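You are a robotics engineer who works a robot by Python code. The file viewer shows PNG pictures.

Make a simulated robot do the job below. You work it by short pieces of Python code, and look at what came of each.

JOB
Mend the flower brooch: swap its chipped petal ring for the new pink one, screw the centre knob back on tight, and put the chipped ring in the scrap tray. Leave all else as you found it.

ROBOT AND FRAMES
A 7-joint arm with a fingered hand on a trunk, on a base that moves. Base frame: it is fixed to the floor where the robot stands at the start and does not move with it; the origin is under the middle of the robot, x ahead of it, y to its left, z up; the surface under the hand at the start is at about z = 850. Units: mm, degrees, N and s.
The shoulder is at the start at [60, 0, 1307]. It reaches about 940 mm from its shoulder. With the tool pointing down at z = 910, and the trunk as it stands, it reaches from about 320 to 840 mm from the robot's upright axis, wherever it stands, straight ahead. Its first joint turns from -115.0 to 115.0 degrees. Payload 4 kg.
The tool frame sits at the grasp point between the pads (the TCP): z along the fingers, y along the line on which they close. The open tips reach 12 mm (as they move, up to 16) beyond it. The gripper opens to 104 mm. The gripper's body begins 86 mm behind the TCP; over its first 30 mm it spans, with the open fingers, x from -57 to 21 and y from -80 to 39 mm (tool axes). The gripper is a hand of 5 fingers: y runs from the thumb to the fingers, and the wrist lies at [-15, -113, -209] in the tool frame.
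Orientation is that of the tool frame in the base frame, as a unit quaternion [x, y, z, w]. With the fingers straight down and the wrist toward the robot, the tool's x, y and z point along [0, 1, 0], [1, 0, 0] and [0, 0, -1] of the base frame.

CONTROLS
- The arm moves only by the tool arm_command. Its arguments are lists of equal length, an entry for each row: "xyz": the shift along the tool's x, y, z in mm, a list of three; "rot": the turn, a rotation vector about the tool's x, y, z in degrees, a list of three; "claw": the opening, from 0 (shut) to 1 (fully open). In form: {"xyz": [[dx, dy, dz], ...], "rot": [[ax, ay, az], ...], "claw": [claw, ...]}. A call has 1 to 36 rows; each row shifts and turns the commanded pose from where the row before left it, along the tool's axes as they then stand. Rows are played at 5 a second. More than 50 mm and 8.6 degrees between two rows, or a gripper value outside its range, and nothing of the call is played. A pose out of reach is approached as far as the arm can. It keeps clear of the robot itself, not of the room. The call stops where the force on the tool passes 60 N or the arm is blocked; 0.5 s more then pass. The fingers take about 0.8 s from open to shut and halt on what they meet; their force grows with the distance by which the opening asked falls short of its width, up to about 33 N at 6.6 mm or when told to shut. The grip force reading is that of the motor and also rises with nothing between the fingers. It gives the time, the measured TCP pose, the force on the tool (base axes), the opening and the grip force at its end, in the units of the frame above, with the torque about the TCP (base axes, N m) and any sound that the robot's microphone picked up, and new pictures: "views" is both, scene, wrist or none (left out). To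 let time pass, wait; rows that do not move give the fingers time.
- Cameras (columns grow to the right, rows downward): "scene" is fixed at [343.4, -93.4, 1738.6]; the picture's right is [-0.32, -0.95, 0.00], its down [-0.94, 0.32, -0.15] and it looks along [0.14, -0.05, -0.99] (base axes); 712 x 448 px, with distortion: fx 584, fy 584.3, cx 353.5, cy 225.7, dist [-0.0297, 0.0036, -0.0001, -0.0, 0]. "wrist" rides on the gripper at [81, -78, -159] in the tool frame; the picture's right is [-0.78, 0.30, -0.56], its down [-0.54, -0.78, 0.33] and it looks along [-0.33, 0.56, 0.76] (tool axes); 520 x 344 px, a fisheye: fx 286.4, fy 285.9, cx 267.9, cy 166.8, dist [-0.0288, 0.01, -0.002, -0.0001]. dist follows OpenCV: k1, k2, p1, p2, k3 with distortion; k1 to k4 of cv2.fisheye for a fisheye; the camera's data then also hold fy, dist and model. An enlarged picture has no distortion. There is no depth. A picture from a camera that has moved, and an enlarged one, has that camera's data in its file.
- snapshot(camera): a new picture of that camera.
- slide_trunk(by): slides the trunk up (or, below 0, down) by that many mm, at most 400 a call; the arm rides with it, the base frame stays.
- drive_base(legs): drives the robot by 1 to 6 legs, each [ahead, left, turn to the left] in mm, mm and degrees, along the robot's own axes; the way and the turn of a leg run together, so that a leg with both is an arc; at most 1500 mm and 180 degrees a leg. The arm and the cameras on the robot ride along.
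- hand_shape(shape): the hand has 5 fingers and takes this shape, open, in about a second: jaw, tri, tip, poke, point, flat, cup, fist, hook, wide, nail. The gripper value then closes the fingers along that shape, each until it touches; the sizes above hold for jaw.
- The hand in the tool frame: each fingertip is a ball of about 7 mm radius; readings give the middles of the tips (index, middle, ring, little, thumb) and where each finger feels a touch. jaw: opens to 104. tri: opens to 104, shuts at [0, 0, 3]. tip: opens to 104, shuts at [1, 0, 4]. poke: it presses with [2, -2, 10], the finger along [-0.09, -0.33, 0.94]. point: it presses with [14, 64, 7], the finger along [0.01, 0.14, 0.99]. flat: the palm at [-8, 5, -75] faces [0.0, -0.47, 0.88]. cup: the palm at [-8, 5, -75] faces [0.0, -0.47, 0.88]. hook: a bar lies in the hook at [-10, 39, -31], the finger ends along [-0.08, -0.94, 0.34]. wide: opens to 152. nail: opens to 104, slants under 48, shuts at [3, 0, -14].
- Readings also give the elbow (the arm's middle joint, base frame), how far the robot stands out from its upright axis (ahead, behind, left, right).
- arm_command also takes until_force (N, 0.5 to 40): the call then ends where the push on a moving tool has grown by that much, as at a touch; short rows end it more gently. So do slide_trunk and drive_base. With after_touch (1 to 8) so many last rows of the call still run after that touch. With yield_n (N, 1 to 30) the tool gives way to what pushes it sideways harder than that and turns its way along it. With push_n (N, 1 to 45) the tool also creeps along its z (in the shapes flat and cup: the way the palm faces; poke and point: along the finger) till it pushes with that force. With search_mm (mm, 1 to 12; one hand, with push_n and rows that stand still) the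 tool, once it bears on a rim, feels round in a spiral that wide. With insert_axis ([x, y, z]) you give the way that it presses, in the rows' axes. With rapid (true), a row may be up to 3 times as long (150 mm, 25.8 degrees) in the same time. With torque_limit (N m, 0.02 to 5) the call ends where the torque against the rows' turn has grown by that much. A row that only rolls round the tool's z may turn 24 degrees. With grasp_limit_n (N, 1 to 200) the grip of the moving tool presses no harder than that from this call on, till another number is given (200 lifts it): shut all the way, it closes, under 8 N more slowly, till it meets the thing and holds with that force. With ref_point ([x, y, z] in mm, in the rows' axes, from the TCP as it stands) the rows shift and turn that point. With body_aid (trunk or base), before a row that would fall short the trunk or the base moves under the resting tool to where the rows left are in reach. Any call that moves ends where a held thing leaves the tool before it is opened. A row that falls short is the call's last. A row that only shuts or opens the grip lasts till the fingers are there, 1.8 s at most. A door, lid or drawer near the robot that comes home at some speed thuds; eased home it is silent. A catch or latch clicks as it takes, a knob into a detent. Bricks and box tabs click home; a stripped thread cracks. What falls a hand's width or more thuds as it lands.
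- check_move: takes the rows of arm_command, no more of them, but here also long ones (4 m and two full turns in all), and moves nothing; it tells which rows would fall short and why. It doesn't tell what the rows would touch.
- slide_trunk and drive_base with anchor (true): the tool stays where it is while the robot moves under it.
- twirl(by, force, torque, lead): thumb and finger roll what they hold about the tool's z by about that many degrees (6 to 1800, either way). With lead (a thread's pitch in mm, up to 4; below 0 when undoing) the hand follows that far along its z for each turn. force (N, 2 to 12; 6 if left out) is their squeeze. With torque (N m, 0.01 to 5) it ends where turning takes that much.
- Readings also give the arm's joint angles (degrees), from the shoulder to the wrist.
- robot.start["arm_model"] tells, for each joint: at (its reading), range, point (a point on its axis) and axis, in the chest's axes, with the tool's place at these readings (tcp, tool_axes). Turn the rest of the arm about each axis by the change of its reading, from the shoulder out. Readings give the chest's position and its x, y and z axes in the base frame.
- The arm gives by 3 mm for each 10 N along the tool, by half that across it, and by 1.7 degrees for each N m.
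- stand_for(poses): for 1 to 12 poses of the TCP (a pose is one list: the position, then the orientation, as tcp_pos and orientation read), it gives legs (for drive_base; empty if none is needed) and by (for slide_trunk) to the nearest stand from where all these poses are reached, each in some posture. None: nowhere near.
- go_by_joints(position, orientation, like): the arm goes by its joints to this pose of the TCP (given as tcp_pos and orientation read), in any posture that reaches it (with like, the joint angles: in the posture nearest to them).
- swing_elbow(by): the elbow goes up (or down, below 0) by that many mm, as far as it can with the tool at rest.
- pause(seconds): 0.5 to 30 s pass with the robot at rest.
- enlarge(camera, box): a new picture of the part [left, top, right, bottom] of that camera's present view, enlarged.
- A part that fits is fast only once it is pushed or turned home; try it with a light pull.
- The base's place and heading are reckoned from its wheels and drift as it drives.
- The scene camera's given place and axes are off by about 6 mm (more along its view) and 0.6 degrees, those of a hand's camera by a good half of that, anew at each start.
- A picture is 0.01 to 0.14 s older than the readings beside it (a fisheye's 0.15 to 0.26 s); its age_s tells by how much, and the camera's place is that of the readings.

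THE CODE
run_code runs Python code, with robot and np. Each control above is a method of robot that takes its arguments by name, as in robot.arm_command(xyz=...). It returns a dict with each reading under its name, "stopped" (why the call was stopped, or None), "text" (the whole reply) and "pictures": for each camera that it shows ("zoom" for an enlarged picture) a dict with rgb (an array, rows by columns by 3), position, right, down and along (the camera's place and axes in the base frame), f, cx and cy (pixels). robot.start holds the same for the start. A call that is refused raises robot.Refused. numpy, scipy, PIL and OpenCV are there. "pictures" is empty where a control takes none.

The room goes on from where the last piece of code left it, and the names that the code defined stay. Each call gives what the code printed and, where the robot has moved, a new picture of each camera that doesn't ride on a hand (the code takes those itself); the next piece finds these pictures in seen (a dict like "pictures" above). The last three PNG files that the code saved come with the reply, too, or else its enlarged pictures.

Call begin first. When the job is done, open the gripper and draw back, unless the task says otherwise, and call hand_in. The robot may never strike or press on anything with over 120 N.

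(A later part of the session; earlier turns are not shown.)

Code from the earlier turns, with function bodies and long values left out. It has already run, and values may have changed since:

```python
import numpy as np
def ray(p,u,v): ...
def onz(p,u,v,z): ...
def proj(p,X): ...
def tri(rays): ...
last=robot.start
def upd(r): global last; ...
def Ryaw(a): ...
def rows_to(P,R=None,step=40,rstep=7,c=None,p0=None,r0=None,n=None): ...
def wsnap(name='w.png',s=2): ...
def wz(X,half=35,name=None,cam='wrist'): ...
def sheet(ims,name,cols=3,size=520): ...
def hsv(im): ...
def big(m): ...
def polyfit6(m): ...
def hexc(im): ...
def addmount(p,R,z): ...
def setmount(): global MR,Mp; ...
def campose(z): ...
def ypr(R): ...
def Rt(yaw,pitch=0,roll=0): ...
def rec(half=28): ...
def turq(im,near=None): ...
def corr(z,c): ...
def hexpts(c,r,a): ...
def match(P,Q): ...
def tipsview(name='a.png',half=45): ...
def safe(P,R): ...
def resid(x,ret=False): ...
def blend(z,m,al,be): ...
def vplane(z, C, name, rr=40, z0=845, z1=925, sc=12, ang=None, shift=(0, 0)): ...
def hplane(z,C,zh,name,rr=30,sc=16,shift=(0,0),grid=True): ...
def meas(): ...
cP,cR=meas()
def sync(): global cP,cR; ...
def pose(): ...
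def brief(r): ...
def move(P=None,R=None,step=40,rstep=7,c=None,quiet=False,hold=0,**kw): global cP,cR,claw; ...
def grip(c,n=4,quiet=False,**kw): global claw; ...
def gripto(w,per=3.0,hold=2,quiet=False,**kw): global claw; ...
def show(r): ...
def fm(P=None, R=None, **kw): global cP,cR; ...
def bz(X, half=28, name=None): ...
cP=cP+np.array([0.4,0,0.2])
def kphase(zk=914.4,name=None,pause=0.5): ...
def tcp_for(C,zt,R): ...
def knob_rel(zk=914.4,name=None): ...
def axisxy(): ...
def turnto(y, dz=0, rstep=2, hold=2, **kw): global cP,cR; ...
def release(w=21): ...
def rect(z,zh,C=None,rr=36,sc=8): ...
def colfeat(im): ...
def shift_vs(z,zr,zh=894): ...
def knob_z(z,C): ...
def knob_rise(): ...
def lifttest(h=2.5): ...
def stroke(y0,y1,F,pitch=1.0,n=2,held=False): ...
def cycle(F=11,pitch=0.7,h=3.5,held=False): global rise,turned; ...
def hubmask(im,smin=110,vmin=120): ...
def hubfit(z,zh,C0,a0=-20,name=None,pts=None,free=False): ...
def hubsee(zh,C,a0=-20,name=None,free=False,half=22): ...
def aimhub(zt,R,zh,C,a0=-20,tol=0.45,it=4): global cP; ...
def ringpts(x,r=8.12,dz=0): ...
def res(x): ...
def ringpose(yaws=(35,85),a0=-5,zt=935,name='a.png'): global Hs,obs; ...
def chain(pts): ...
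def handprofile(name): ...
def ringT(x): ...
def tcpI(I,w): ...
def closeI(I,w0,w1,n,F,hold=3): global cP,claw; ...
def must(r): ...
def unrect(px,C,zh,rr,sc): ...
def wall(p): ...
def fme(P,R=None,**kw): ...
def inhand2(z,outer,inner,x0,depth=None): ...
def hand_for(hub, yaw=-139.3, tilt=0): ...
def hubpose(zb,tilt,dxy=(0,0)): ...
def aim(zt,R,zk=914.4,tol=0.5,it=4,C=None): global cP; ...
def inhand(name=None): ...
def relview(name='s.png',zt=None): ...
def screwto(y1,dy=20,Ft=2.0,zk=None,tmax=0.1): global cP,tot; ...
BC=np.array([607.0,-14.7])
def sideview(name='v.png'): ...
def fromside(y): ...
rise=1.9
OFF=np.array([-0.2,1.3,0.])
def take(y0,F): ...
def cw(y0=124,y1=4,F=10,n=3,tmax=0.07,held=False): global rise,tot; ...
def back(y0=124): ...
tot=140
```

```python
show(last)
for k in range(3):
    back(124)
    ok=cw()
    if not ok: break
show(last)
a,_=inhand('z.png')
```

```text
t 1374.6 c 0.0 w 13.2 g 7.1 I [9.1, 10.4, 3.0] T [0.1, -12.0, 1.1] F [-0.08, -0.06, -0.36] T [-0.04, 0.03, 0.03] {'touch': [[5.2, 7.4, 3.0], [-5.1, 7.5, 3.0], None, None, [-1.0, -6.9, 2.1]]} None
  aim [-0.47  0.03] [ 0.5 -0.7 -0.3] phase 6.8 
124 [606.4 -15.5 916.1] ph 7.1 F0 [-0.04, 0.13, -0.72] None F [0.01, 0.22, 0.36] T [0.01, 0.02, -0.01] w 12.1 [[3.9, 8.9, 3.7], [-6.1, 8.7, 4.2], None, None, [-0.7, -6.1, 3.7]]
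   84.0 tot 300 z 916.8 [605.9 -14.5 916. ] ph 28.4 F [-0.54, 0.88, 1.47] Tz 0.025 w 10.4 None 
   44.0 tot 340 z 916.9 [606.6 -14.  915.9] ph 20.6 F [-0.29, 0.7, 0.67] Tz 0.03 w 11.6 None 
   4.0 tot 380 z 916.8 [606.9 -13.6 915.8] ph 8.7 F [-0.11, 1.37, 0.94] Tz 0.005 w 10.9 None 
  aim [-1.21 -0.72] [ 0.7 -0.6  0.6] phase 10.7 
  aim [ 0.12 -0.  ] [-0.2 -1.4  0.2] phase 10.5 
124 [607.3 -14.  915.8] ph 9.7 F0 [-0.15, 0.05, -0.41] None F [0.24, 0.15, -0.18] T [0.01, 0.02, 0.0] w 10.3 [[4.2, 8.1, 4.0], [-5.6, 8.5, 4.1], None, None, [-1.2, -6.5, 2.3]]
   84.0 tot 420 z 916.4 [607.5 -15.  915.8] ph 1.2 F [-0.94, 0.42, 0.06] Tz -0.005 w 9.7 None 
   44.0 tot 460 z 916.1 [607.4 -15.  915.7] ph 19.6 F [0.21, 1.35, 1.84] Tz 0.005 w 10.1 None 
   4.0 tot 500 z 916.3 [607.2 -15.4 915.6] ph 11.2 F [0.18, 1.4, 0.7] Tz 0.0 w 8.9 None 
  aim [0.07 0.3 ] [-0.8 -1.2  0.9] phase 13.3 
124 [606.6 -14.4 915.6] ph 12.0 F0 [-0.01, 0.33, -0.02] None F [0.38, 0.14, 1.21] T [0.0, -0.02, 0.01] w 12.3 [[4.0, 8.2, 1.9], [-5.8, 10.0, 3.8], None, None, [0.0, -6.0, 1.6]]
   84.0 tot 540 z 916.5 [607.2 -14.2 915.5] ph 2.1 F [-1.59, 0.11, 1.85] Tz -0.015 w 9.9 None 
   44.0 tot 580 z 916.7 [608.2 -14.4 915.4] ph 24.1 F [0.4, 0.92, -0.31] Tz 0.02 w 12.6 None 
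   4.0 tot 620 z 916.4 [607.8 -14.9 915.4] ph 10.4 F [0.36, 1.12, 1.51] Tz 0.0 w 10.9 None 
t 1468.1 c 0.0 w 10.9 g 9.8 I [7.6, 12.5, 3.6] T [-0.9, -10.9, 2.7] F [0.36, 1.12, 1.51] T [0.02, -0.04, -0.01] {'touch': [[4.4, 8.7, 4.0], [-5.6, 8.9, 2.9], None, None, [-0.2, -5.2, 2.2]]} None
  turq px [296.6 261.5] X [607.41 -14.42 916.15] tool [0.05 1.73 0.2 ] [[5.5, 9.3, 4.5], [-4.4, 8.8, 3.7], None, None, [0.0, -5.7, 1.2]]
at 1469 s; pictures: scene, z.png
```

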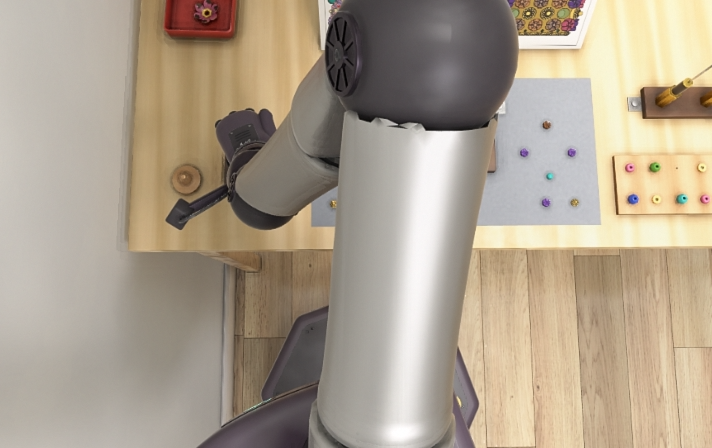

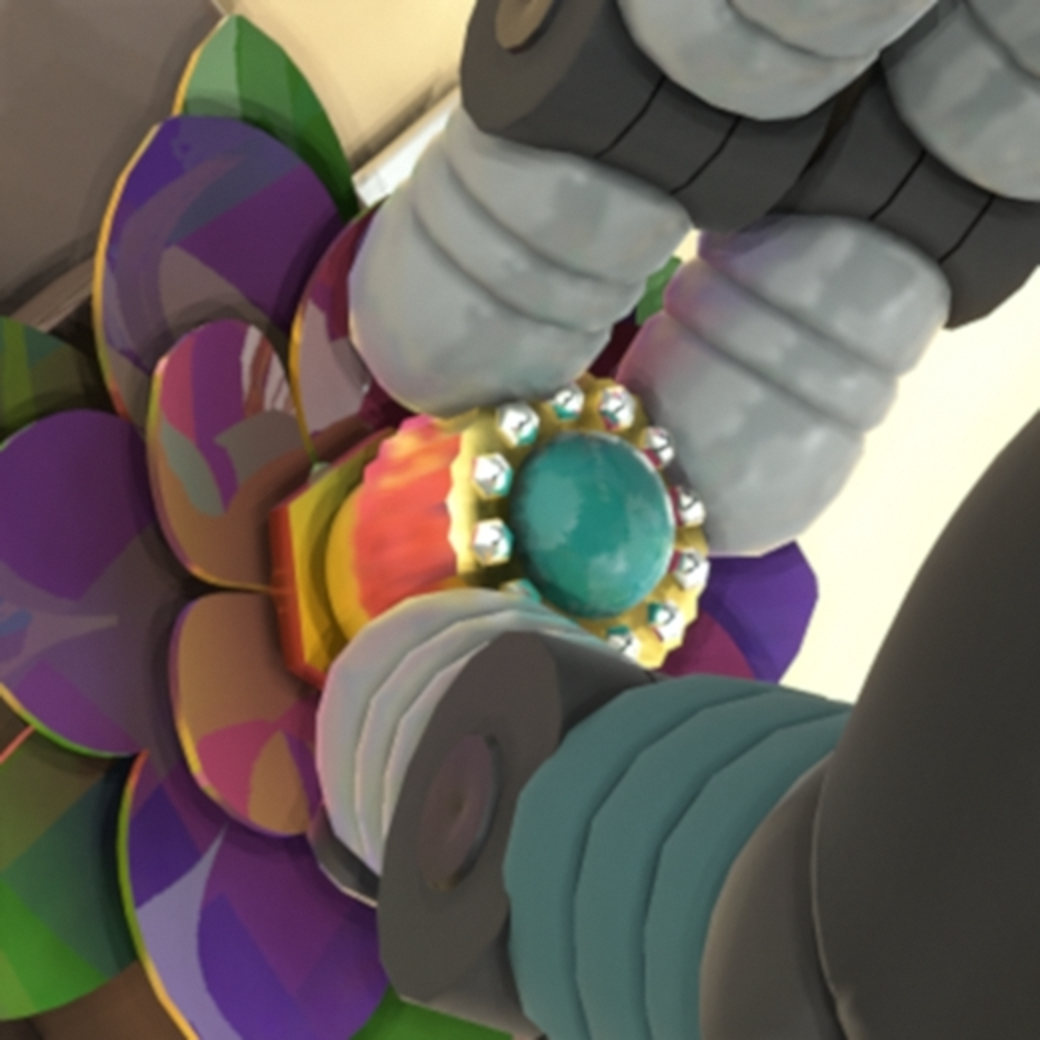

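```python
for k in range(4):
    back(124)
    ok=cw(tmax=0.06)
    if not ok: break
show(last)
a,_=inhand('z.png')
```

```text
aim [0.67 0.05] [-0.9 -1.5  0.7] phase 11.5 
124 [607.4 -14.8 915.4] ph 11.6 F0 [0.19, 0.0, -0.15] None F [0.35, 0.33, 0.0] T [-0.01, 0.0, 0.01] w 14.8 [[3.2, 7.8, 2.9], [-4.8, 8.8, 3.5], None, None, [-0.6, -5.5, 2.4]]
   84.0 tot 660 z 916.0 [607.  -14.5 915.3] ph 1.9 F [-0.77, 0.15, 1.53] Tz -0.015 w 12.4 None 
   44.0 tot 700 z 916.1 [607.1 -14.3 915.2] ph 21.0 F [0.88, 2.31, 1.71] Tz 0.02 w 11.6 None 
   4.0 tot 740 z 916.2 [607.2 -14.9 915.1] ph 9.7 F [0.39, 0.75, 1.73] Tz 0.025 w 11.5 None 
  aim [-0.34  0.69] [-0.5 -2.2  0.6] phase 12.2 
  aim [0.66 0.53] [-0.2 -1.1  0.2] phase 11.9 
  aim [0.64 0.53] [-0.2 -1.1  0.2] phase 11.9 
124 [606.8 -13.7 915.1] ph 11.5 F0 [-0.21, -0.09, -0.82] None F [0.63, -0.79, 0.64] T [-0.03, 0.0, -0.01] w 11.9 [[4.2, 7.9, 3.6], [-6.2, 8.9, 2.5], None, None, [-0.4, -6.4, 2.0]]
   84.0 tot 780 z 915.9 [607.6 -13.7 915.1] ph 3.5 F [-0.64, 0.38, 1.08] Tz 0.01 w 12.0 None 
   44.0 tot 820 z 915.9 [607.7 -14.2 915. ] ph 21.4 F [0.06, 1.73, 0.64] Tz 0.01 w 11.0 None 
   4.0 tot 860 z 915.8 [608.  -15.  914.9] ph 12.6 F [-0.73, 1.45, 1.73] Tz 0.04 w 11.2 None 
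  aim [-0.28 -0.99] [ 0.6 -0.5 -0. ] phase 12.0 
  aim [0.89 0.52] [-0.5 -0.6  0.8] phase 11.9 
  aim [0.83 0.14] [ 0.2 -1.1 -0.4] phase 11.9 
124 [607.  -14.7 914.9] ph 11.1 F0 [-0.13, 0.04, -0.22] None F [0.08, -0.73, 0.41] T [0.01, 0.05, 0.03] w 11.1 [[5.7, 7.2, 4.3], [-5.7, 8.8, 2.0], None, None, [-0.6, -5.6, 2.1]]
   84.0 tot 900 z 915.6 [607.  -14.6 914.8] ph 1.9 F [-1.03, 0.24, -0.13] Tz 0.005 w 11.1 None 
   44.0 tot 940 z 915.3 [607.2 -14.6 914.7] ph 22.5 F [-1.18, 0.81, 0.67] Tz -0.005 w 10.8 None 
   4.0 tot 980 z 915.2 [607.5 -15.6 914.7] ph 12.6 F [-0.34, 1.77, 1.57] Tz 0.0 w 11.5 None 
  aim [-0.22 -0.29] [-0.6 -0.5  0.9] phase 12.4 
124 [606.4 -14.4 914.7] ph 12.4 F0 [-0.27, 0.28, -0.07] None F [0.36, -0.55, 0.11] T [0.01, 0.0, -0.01] w 10.5 [[3.6, 8.1, 4.7], [-5.3, 9.5, 3.6], None, None, [-2.0, -6.8, 3.3]]
   84.0 tot 1020 z 915.3 [606.7 -14.3 914.6] ph 29.9 F [-0.38, -0.09, -0.19] Tz 0.015 w 10.1 None 
   44.0 tot 1060 z 915.0 [606.9 -14.  914.5] ph 20.7 F [-0.77, 0.47, 1.37] Tz 0.0 w 10.7 None 
   4.0 tot 1100 z 915.1 [607.7 -14.4 914.4] ph 11.6 F [-0.09, 0.95, 1.28] Tz 0.01 w 10.2 None 
t 1596.3 c 0.0 w 10.2 g 10.4 I [8.5, 10.6, 4.5] T [-0.6, -10.8, 2.3] F [-0.09, 0.95, 1.28] T [-0.01, 0.02, 0.02] {'touch': [[4.9, 8.3, 4.0], [-5.3, 8.5, 3.0], None, None, [0.5, -5.7, 2.9]]} None
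  turq px [293.7 261.1] X [607.26 -14.11 914.86] tool [0.37 1.6  0.2 ] [[5.8, 8.0, 3.4], [-6.1, 9.2, 2.7], None, None, [-0.5, -4.6, 3.2]]
at 1597 s; pictures: scene, z.png
```

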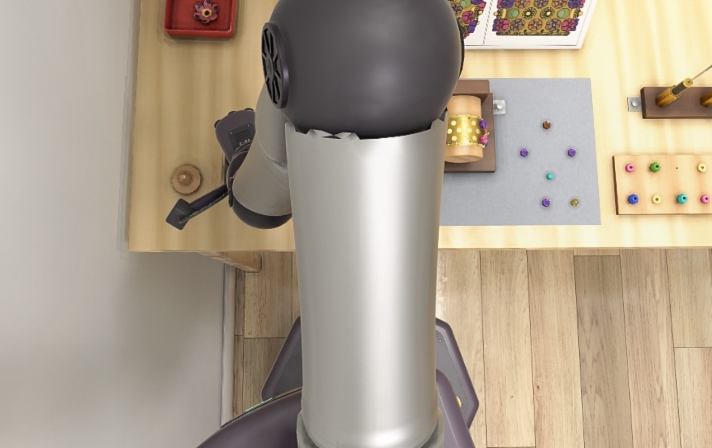

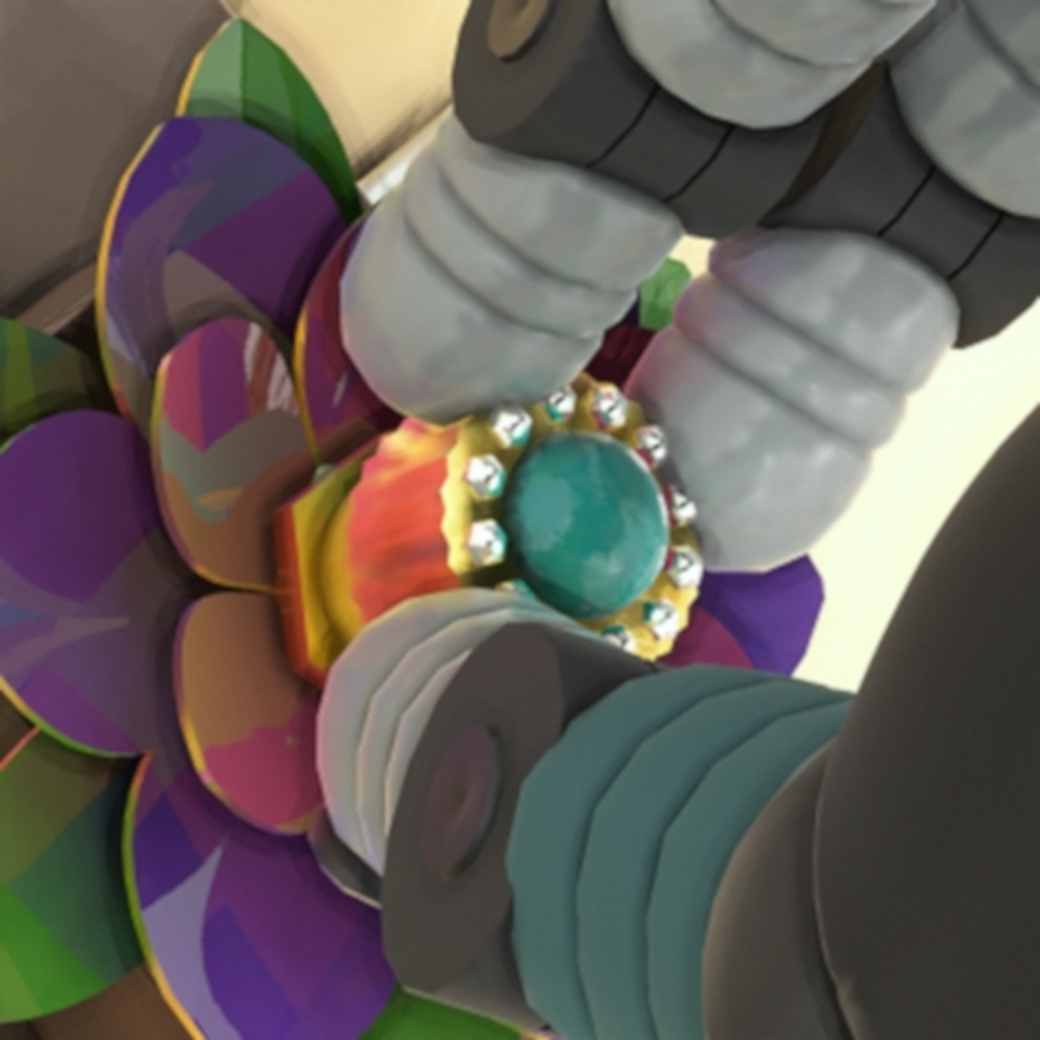

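```python
print(last['joint angles'],last['elbow'],wall(last['elbow']))
for k in range(2):
    back(124)
    print(last['joint angles'],last['elbow'],wall(last['elbow']))
    ok=cw(tmax=0.06,n=6)
    print(last['joint angles'],last['elbow'],wall(last['elbow']))
    if not ok or wall(last['elbow'])<200: break
show(last)
a,_=inhand('z.png')
```

```text
[18.0, 54.8, 20.4, 123.3, 12.6, -33.6, -28.9] [461.1, -135.9, 1463.1] 348.7418
  aim [ 0.19 -0.58] [-0.5 -1.2  0.8] phase 12.4 
[45.4, 85.7, 64.6, 86.0, -43.5, 68.1, -103.0] [432.2, -295.8, 1286.4] 509.6636
124 [607.  -14.2 914.4] ph 11.3 F0 [0.21, -0.01, -0.1] [[10.8, 16.8, 11.3], None, None, None, None] F [0.14, 0.26, -0.1] T [0.01, 0.02, -0.01] w 12.0 [[3.8, 8.3, 2.6], [-6.2, 8.7, 2.6], None, None, [-0.8, -6.0, 1.9]]
   104.0 tot 1120 z 915.1 [607.  -14.4 914.4] ph 21.8 F [-0.39, 0.14, 0.11] Tz 0.02 w 12.0 None 
   84.0 tot 1140 z 914.9 [607.2 -14.5 914.4] ph 1.7 F [-0.04, 0.82, 0.08] Tz 0.025 w 12.0 None 
   64.0 tot 1160 z 914.6 [607.1 -14.7 914.4] ph 11.4 F [0.04, 0.76, 0.01] Tz 0.005 w 12.4 None 
   44.0 tot 1180 z 914.4 [606.9 -14.8 914.4] ph 21.7 F [0.46, 0.34, -0.05] Tz 0.01 w 12.4 None 
   24.0 tot 1200 z 914.2 [606.8 -14.5 914.4] ph 3.2 F [0.32, 2.08, 1.75] Tz 0.045 w 11.4 None 
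   4.0 tot 1220 z 914.4 [606.8 -14.6 914.4] ph 10.4 F [-0.2, 1.76, 0.38] Tz 0.02 w 12.2 None 
[15.7, 56.2, 17.5, 122.4, 9.4, -34.0, -24.8] [467.1, -127.4, 1462.6] 338.7948
  aim [-0.18  0.28] [-0.6 -2.2  1.6] phase 13.3 
[46.0, 88.4, 65.7, 85.3, -46.2, 68.8, -102.4] [431.1, -300.2, 1279.2] 514.1868
124 [606.8 -15.2 914.4] ph 11.6 F0 [-0.1, 0.17, 0.06] None F [0.22, 0.12, -0.02] T [-0.01, 0.01, -0.03] w 10.5 [[4.9, 6.8, 2.2], [-6.5, 9.1, 4.6], None, None, [-0.6, -6.5, 3.6]]
   104.0 tot 1240 z 915.1 [606.9 -15.1 914.4] ph 22.6 F [-1.56, -0.23, 1.07] Tz 0.015 w 10.6 None 
   84.0 tot 1260 z 915.1 [606.3 -15.8 914.4] ph 1.5 F [-0.28, 0.14, -0.03] Tz 0.015 w 11.7 None 
   64.0 tot 1280 z 914.8 [606.3 -15.6 914.4] ph 12.8 F [-1.05, 0.63, 1.21] Tz 0.015 w 9.7 None 
   44.0 tot 1300 z 914.9 [606.2 -15.2 914.4] ph 23.8 F [-0.03, 1.71, 2.08] Tz 0.035 w 9.6 None 
   24.0 tot 1320 z 915.2 [606.4 -15.  914.4] ph 4.9 F [0.09, 2.3, 1.54] Tz 0.05 w 9.6 None 
   4.0 tot 1340 z 915.3 [606.5 -14.9 914.4] ph 16.0 F [0.21, 1.47, 1.2] Tz 0.065 w 11.2 None 
torque up
[14.7, 54.6, 16.7, 123.0, 8.6, -33.4, -23.2] [463.7, -119.4, 1463.5] 332.2556
t 1667.5 c 0.0 w 11.2 g 10.1 I [8.4, 10.4, 2.7] T [0.3, -12.4, 1.6] F [0.21, 1.47, 1.2] T [-0.01, 0.01, 0.09] {'touch': [[5.8, 7.3, 2.4], [-7.4, 7.5, 2.6], None, None, [0.2, -6.1, 1.6]]} None
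  turq px [293.1 272.3] X [606.18 -14.53 915.13] tool [0.03 0.49 0.2 ] [[5.3, 7.2, 2.9], [-6.6, 8.4, 3.2], None, None, [0.1, -5.3, 2.4]]
at 1668 s; pictures: scene, z.png
```

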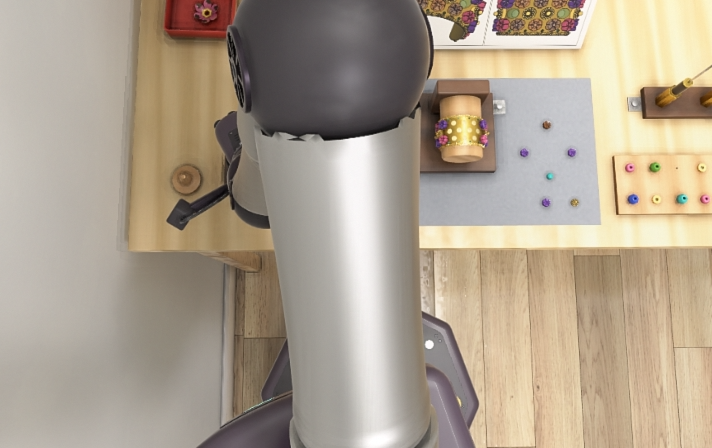

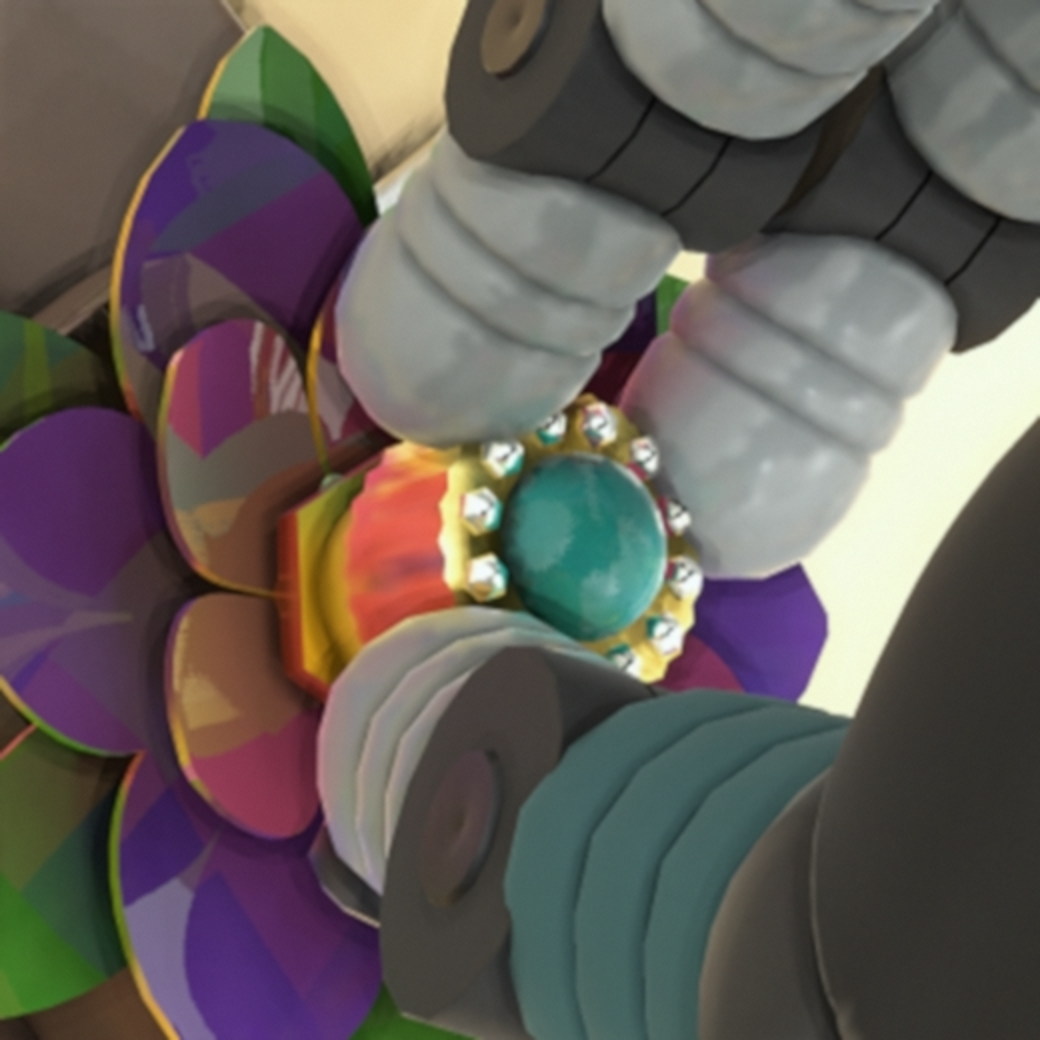

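```python
def tq(n=4):
    v=[]
    for i in range(n):
        r=upd(robot.pause(seconds=0.5)); v.append(r['wrist_torque'])
    return np.mean(v,0)
print('held',tq().round(3))
rise=0.0
back(124)
T0=tq(); print('free',T0.round(3))
take(124,20)
print('gripped',tq().round(3)); show(last)
log=[]
def tighten(y1,tmax,dy=10):
    global tot
    y=ypr(cR)[0]
    while y>y1+1:
        y-=dy
        Fz=last['mean force'][2]
        r=turnto(y,hold=2,dz=np.clip(0.25*(Fz-1.2),-0.3,0.4),rstep=2.0); tot+=dy
        T=tq(3); X,ph,a=kphase(914.4,pause=0)
        log.append((tot,y,ph,T[2]))
        print('  ',round(y,1),'tot',round(tot),'z',round(cP[2],1),X.round(1),'ph',round(ph,1),'F',last['mean force'],'Tz moving',r['wrist_torque'][2],'T',T.round(3),'w',last['width'],'g',last['grip_force'],r['stopped'],r.get('sound',''))
        if r['stopped'] or r.get('sound') or np.linalg.norm(X[:2]-BC)>3 or T[2]>tmax: break
tighten(44,0.15)
a,_=inhand('z.png')
```

```text
held [ 0.002 -0.01   0.073]
  aim [-0.28 -0.52] [ 0.1 -0.9  1.4] phase 19.0 
free [0.012 0.007 0.015]
124 [606.9 -14.9 914.4] ph 17.4 F0 [-0.22, -0.24, 0.5] None F [-0.94, -0.18, -0.24] T [0.01, -0.01, 0.0] w 7.8 [[4.1, 7.4, 4.3], [-6.4, 7.6, 4.1], None, None, [-0.1, -5.9, 2.7]]
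gripped [0.015 0.012 0.04 ]
t 1691.6 c 0.0 w 7.8 g 14.9 I [7.8, 9.7, 4.4] T [-0.2, -11.1, 2.5] F [-1.19, -0.07, 0.12] T [0.02, 0.0, 0.03] {'touch': [[3.6, 8.2, 4.6], [-7.4, 8.5, 3.8], None, None, [-0.5, -6.4, 3.5]]} None
   114.0 tot 1350 z 915.0 [607.2 -15.  914.4] ph 11.2 F [-1.22, 1.17, 1.33] Tz moving 0.07 T [0.013 0.013 0.053] w 7.5 g 20.3 None 
   104.0 tot 1360 z 915.1 [606.9 -15.  914.4] ph 0.6 F [-2.41, 0.15, 0.19] Tz moving 0.09 T [0.023 0.017 0.057] w 7.5 g 20.5 None 
   94.0 tot 1370 z 914.8 [606.8 -15.2 914.4] ph 20.2 F [-1.76, 0.38, 1.53] Tz moving 0.08 T [0.027 0.04  0.093] w 7.4 g 20.1 None 
   84.0 tot 1380 z 914.9 [606.8 -15.1 914.4] ph 10.7 F [-1.35, 1.01, 1.59] Tz moving 0.09 T [ 0.033 -0.027  0.1  ] w 7.5 g 20.6 None 
   74.0 tot 1390 z 915.0 [607.  -15.  914.4] ph 1.2 F [-1.44, 1.66, 2.22] Tz moving 0.09 T [0.01  0.027 0.107] w 7.5 g 19.9 None 
   64.0 tot 1400 z 915.2 [607.1 -13.9 914.4] ph 22.8 F [-1.49, 0.98, 1.18] Tz moving 0.11 T [0.03 0.01 0.07] w 7.4 g 19.8 None 
   54.0 tot 1410 z 915.2 [608.3 -14.5 914.4] ph 23.9 F [-3.16, 0.62, 2.67] Tz moving 0.12 T [ 0.027 -0.03   0.097] w 7.5 g 19.6 None 
   44.0 tot 1420 z 915.6 [608.7 -14.8 914.4] ph 23.5 F [-1.61, 1.97, 1.67] Tz moving 0.08 T [0.013 0.007 0.09 ] w 7.8 g 20.2 None 
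  turq px [303.7 265. ] X [607.82 -14.81 915.41] tool [-0.85  1.82  0.2 ] [[5.6, 6.3, 3.3], [-7.1, 9.5, 3.9], None, None, [-1.7, -4.8, 1.9]]
at 1717 s; pictures: scene, z.png
```

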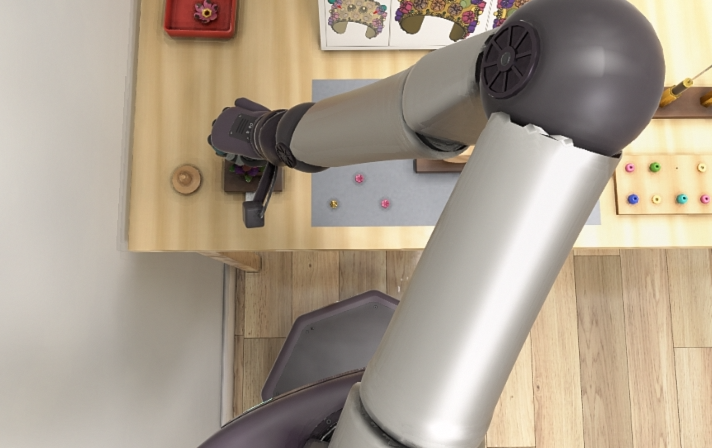

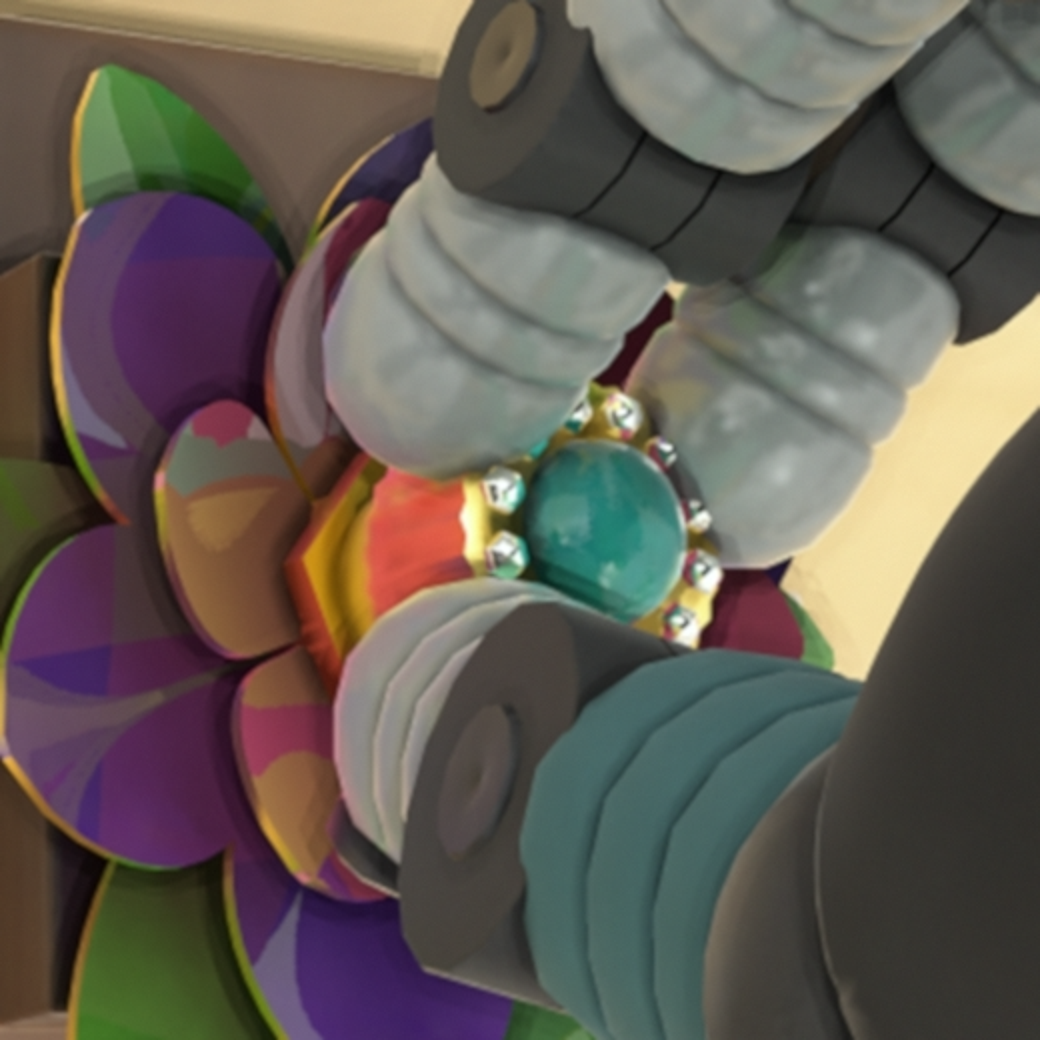

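```python
gripto(4,per=2,hold=3,grasp_limit_n=6,quiet=True)
back(124)
z=bz([BC[0],BC[1],905],36,'z0.png')
def take2(y0,F,zt=913.9):
    r=must(move(tcp_for(BC,915.6,Rt(y0)),Rt(y0),step=2,hold=2,quiet=True)); print('down',r['mean force'],r.get('touch'),r['tcp_pos'])
    r=gripto(14.5,per=1.0,hold=2,grasp_limit_n=3,quiet=True); print('near',r['width'],r['mean force'],r.get('touch'))
    r=must(move(tcp_for(BC,zt,Rt(y0)),Rt(y0),step=0.7,hold=2,quiet=True)); print('low',r['mean force'],r.get('touch'),r['tcp_pos'])
    r=gripto(8,per=1.5,hold=2,grasp_limit_n=6,quiet=True)
    r=gripto(0,per=2,hold=5,grasp_limit_n=F,quiet=True)
    X,ph,a=kphase(914.4); t=last.get('touch')
    print(y0,X.round(1),'ph',round(ph,1),'F',last['mean force'],'T',last['wrist_torque'],'w',last['width'],'g',last['grip_force'],t)
    if t is None or any(t[i] is None or np.hypot(t[i][0]-OFF[0],t[i][1]-OFF[1])>10.5 for i in (0,1,4)): raise Exception('bad grip')
take2(124,26)
a,_=inhand('z.png')
```

```text
aim [-0.05 -1.07] [-0.8 -0.6  0.6] phase 25.9 
  aim [0.42 0.14] [-0.8 -1.7  0.7] phase 25.9 
down [0.39, -0.13, -0.22] None [607.8, -16.1, 916.2]
near 14.0 [-0.01, 0.26, -0.09] None
low [-0.25, 0.36, 0.09] [None, [-5.7, 8.8, 4.0], None, None, None] [608.4, -16.7, 914.9]
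124 [606.  -14.3 914.4] ph 24.0 F [-0.21, -0.08, 0.01] T [0.04, -0.01, 0.01] w 9.7 g 18.0 [[5.6, 7.8, 3.1], [-6.5, 8.8, 4.2], None, None, [0.4, -6.5, 2.6]]
  turq px [299.9 254.7] X [606.17 -13.72 913.7 ] tool [-0.06  2.58  0.2 ] [[5.1, 8.2, 3.2], [-6.5, 9.4, 3.8], None, None, [0.3, -6.7, 1.9]]
at 1738 s; pictures: scene, z0.png, z.png
```

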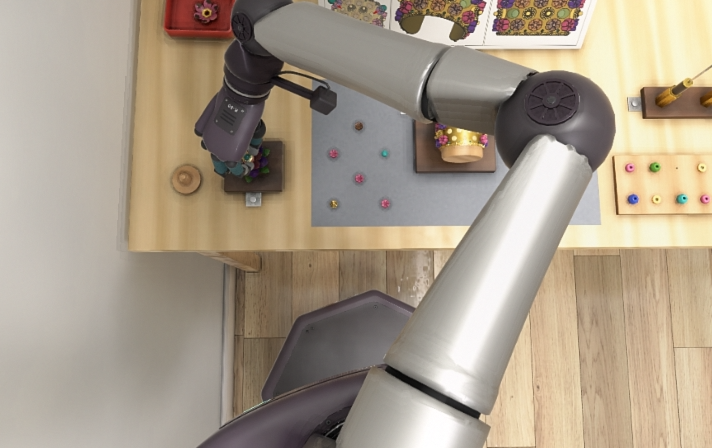

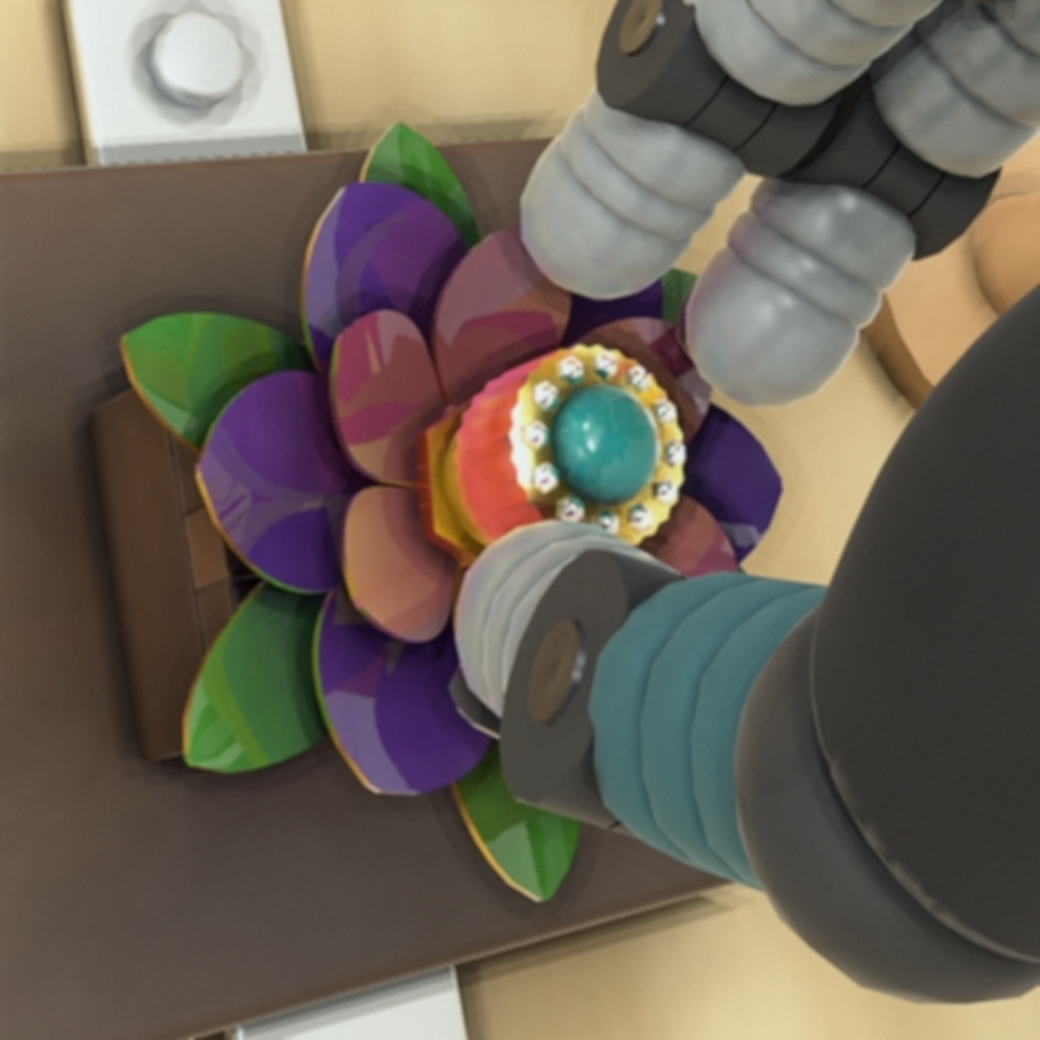

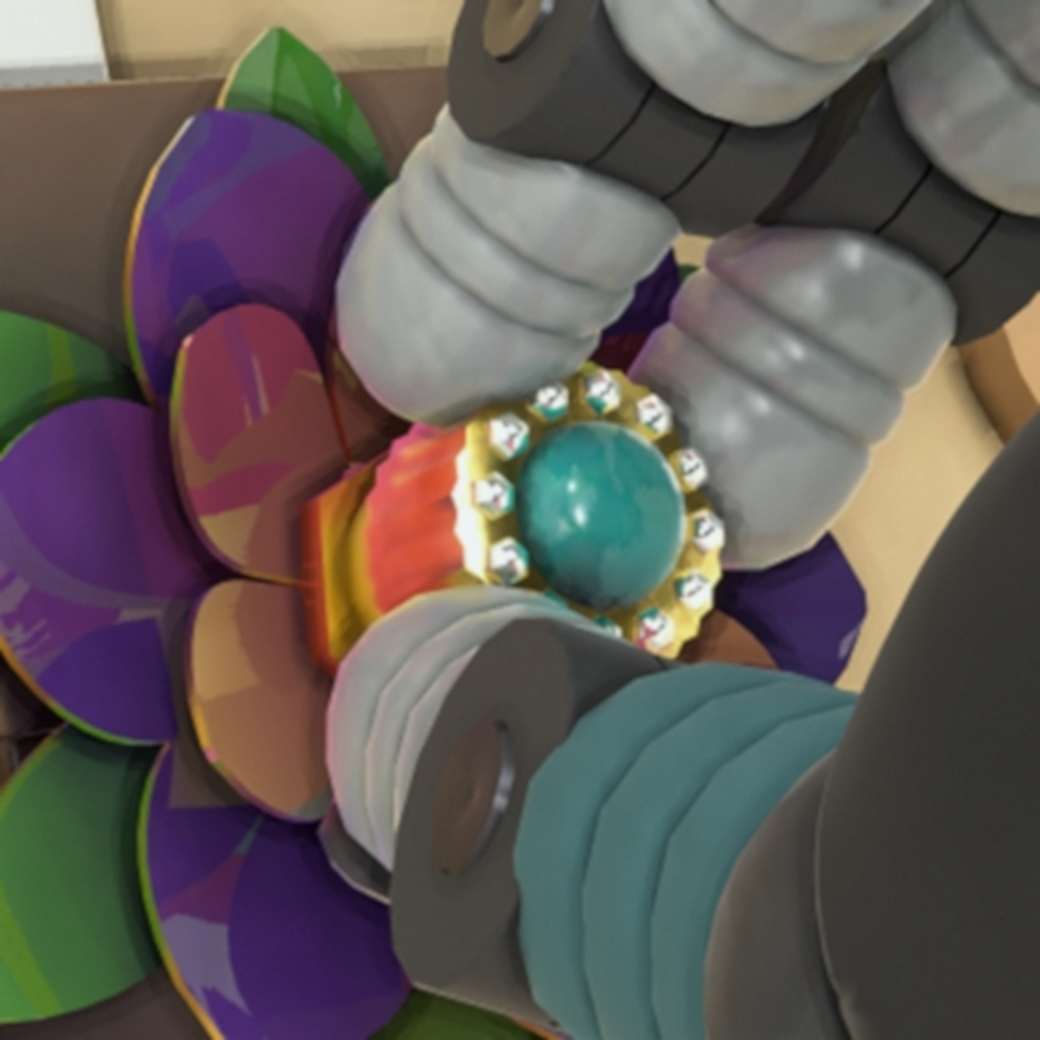

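```python
r=gripto(0,hold=5,grasp_limit_n=26)
def tighten(n,tmax,dy=6):
    global tot
    y=ypr(cR)[0]; lastph=None
    for i in range(n):
        y-=dy
        Fz=last['mean force'][2]
        r=turnto(y,hold=2,dz=np.clip(0.2*(Fz-2.5),-0.15,0.3),rstep=1.5); tot+=dy
        T=tq(3); X,ph,a=kphase(914.4,pause=0)
        log.append((tot,y,ph,T[2]))
        print('  ',round(y,1),'z',round(cP[2],1),X.round(1),'ph',round(ph,1),'F',last['mean force'],'Tz moving',r['wrist_torque'][2],'T',T.round(3),'w',last['width'],'g',last['grip_force'],r['stopped'],r.get('sound',''))
        if r['stopped'] or r.get('sound') or np.linalg.norm(X[:2]-BC)>2.5 or T[2]>tmax: break
tighten(5,0.17)
a,_=inhand('z.png')
```

```text
t 1739.5 c 0.0 w 9.7 g 18.2 I [9.0, 10.0, 3.3] T [-0.5, -9.3, 1.6] F [0.21, 0.02, -0.12] T [-0.02, 0.01, 0.0] {'touch': [[5.4, 7.5, 2.6], [-6.2, 9.5, 4.4], None, None, [-0.3, -5.8, 1.9]]} None
   118.0 z 913.8 [606.1 -14.2 914.4] ph 24.0 F [-0.36, 0.29, -0.01] Tz moving 0.0 T [-0.007  0.003 -0.007] w 8.7 g 18.2 None 
   112.0 z 913.6 [603.  -12.9 914.4] ph 25.5 F [3.51, 0.75, 0.16] Tz moving 0.02 T [ 0.06  -0.02   0.057] w 8.5 g 26.4 None 
  turq px [266.1 212.3] X [600.78 -13.61 913.4 ] tool [5.16 4.64 0.2 ] [[7.9, 10.8, 3.2], [-4.8, 4.2, 5.7], None, None, [3.4, -3.8, 1.6]]
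at 1746 s; pictures: scene, z.png
```

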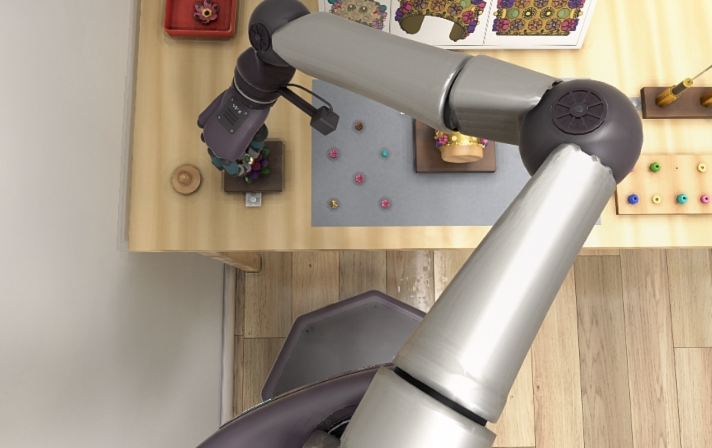

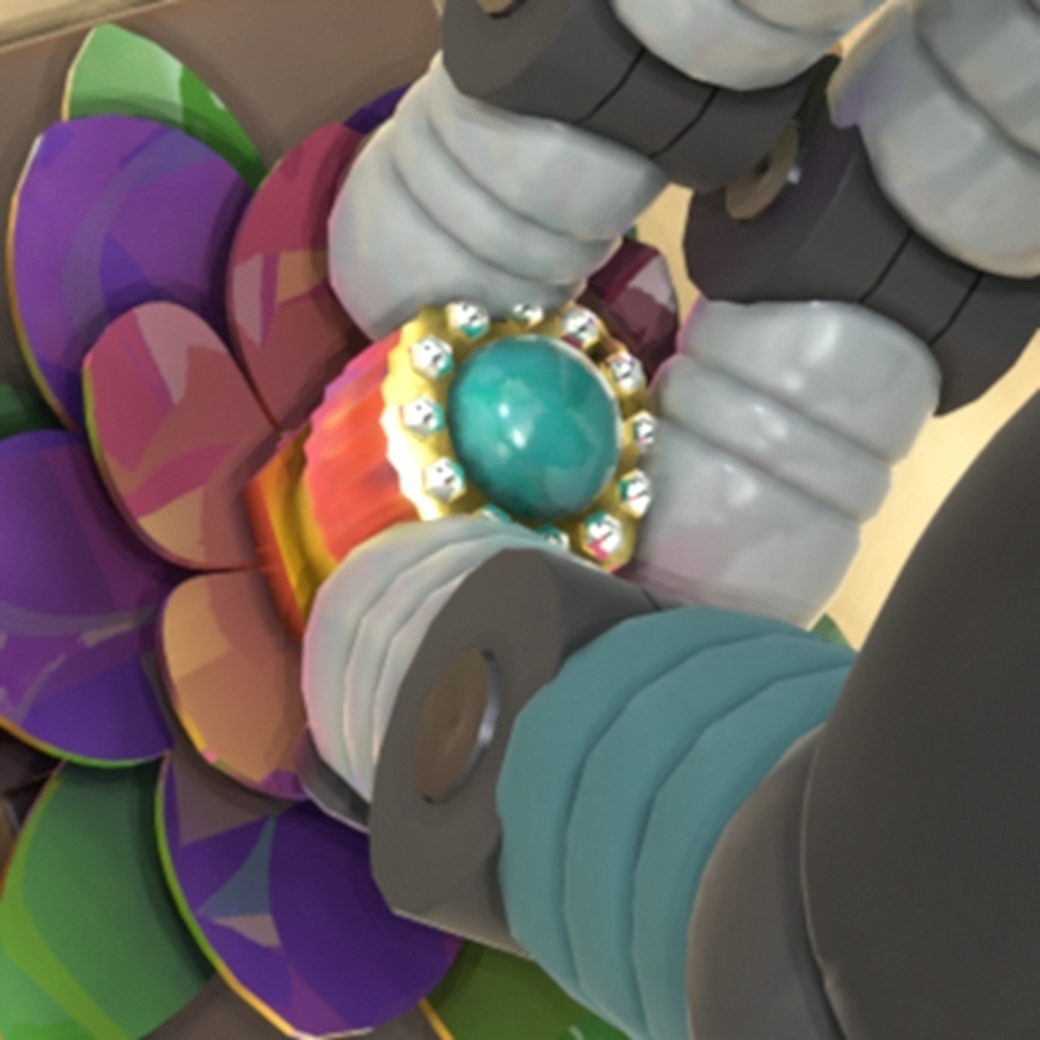

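```python
r=gripto(6,per=6,hold=1,grasp_limit_n=4)
r=gripto(13,per=1.5,hold=2); r=gripto(19,per=1.0,hold=2)
r=must(move(cP+[0,0,11],step=2,hold=2))
z=bz([BC[0],BC[1],905],36,'z.png'); print(kphase(914.4))
```

```text
t 1747.4 c 6.0 w 3.0 g 0.9 I [6.6, -1.6, 0.2] T [-1.9, -1.7, 0.5] F [4.06, -5.73, 4.47] T [0.01, -0.12, 0.05] {'touch': [None, [-7.2, 7.6, 5.2], None, None, None]} None
t 1749.8 c 13.0 w 12.4 g 0.1 I [7.8, 6.7, 1.9] T [-0.2, -16.0, 3.3] F [7.72, -14.96, 9.19] T [0.04, -0.02, -0.01] {'touch': [[5.2, 16.1, 4.3], [-6.9, 17.5, 8.5], None, None, None]} None
t 1752.0 c 19.0 w 17.0 g 0.1 I [7.6, 9.2, 2.9] T [-0.6, -18.5, 2.9] F [12.71, -27.66, 14.51] T [0.04, 0.02, 0.0] {'touch': [[4.5, 16.5, 3.2], [-4.7, 20.5, 8.1], None, None, None]} None
t 1754.2 cmd [607.3 -16.  924.6] [112.   0.   0.] err [ 0.8 -2.2  1.8] [0.8 0.1 0.1] F [1.71, -2.59, 0.86] T [0.02, -0.01, -0.01] w 18.9 g 0.1 stop None
Traceback (most recent call last):
  File "code120", line 4, in <module>
    z=bz([BC[0],BC[1],905],36,'z.png'); print(kphase(914.4))
                                              ~~~~~~^^^^^^^
  File "code28", line 4, in kphase
    z=bz([cP[0],cP[1],zk],26,name); c,m=turq(z['rgb'],np.array([270,250])); q=corr(z,CAL)
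                                        ~~~~^^^^^^^^^^^^^^^^^^^^^^^^^^^^^^
  File "code10", line 11, in turq
    return best[1],best[2]
           ~~~~^^^
TypeError: 'NoneType' object is not subscriptable
at 1755 s; pictures: scene, z.png
```

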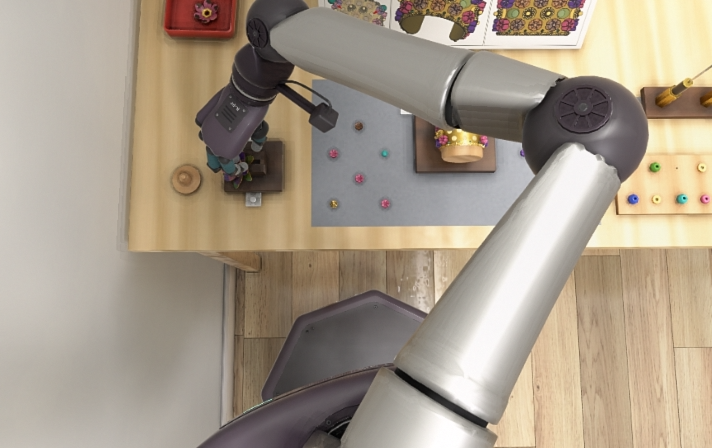

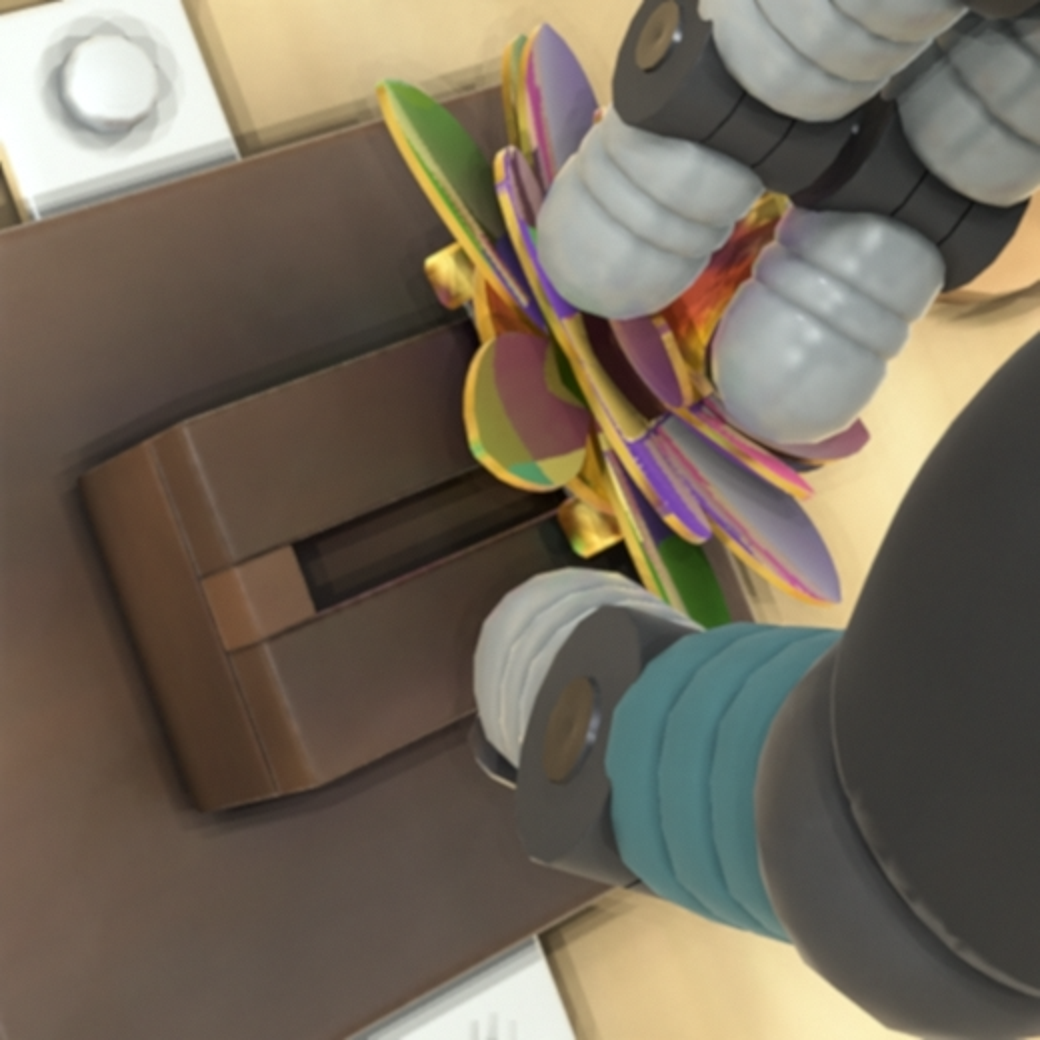

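```python
r=upd(robot.pause(seconds=1.0)); show(r)
p=wsnap('w.png')
z=bz([BC[0],BC[1]+15,895],50,'z.png')
zs=wz([BC[0],BC[1]+15,885],45,'sc.png',cam='scene')
```

```text
t 1756.5 c 19.0 w 19.3 g 0.1 I [8.3, 17.5, 3.2] T [-0.6, -18.5, 2.9] F [0.24, -0.16, 0.55] T [0.01, 0.01, -0.02] {'touch': [None, [-7.2, 22.1, 8.6], None, None, None]} None
at 1757 s; pictures: scene, w.png, z.png, sc.png
```

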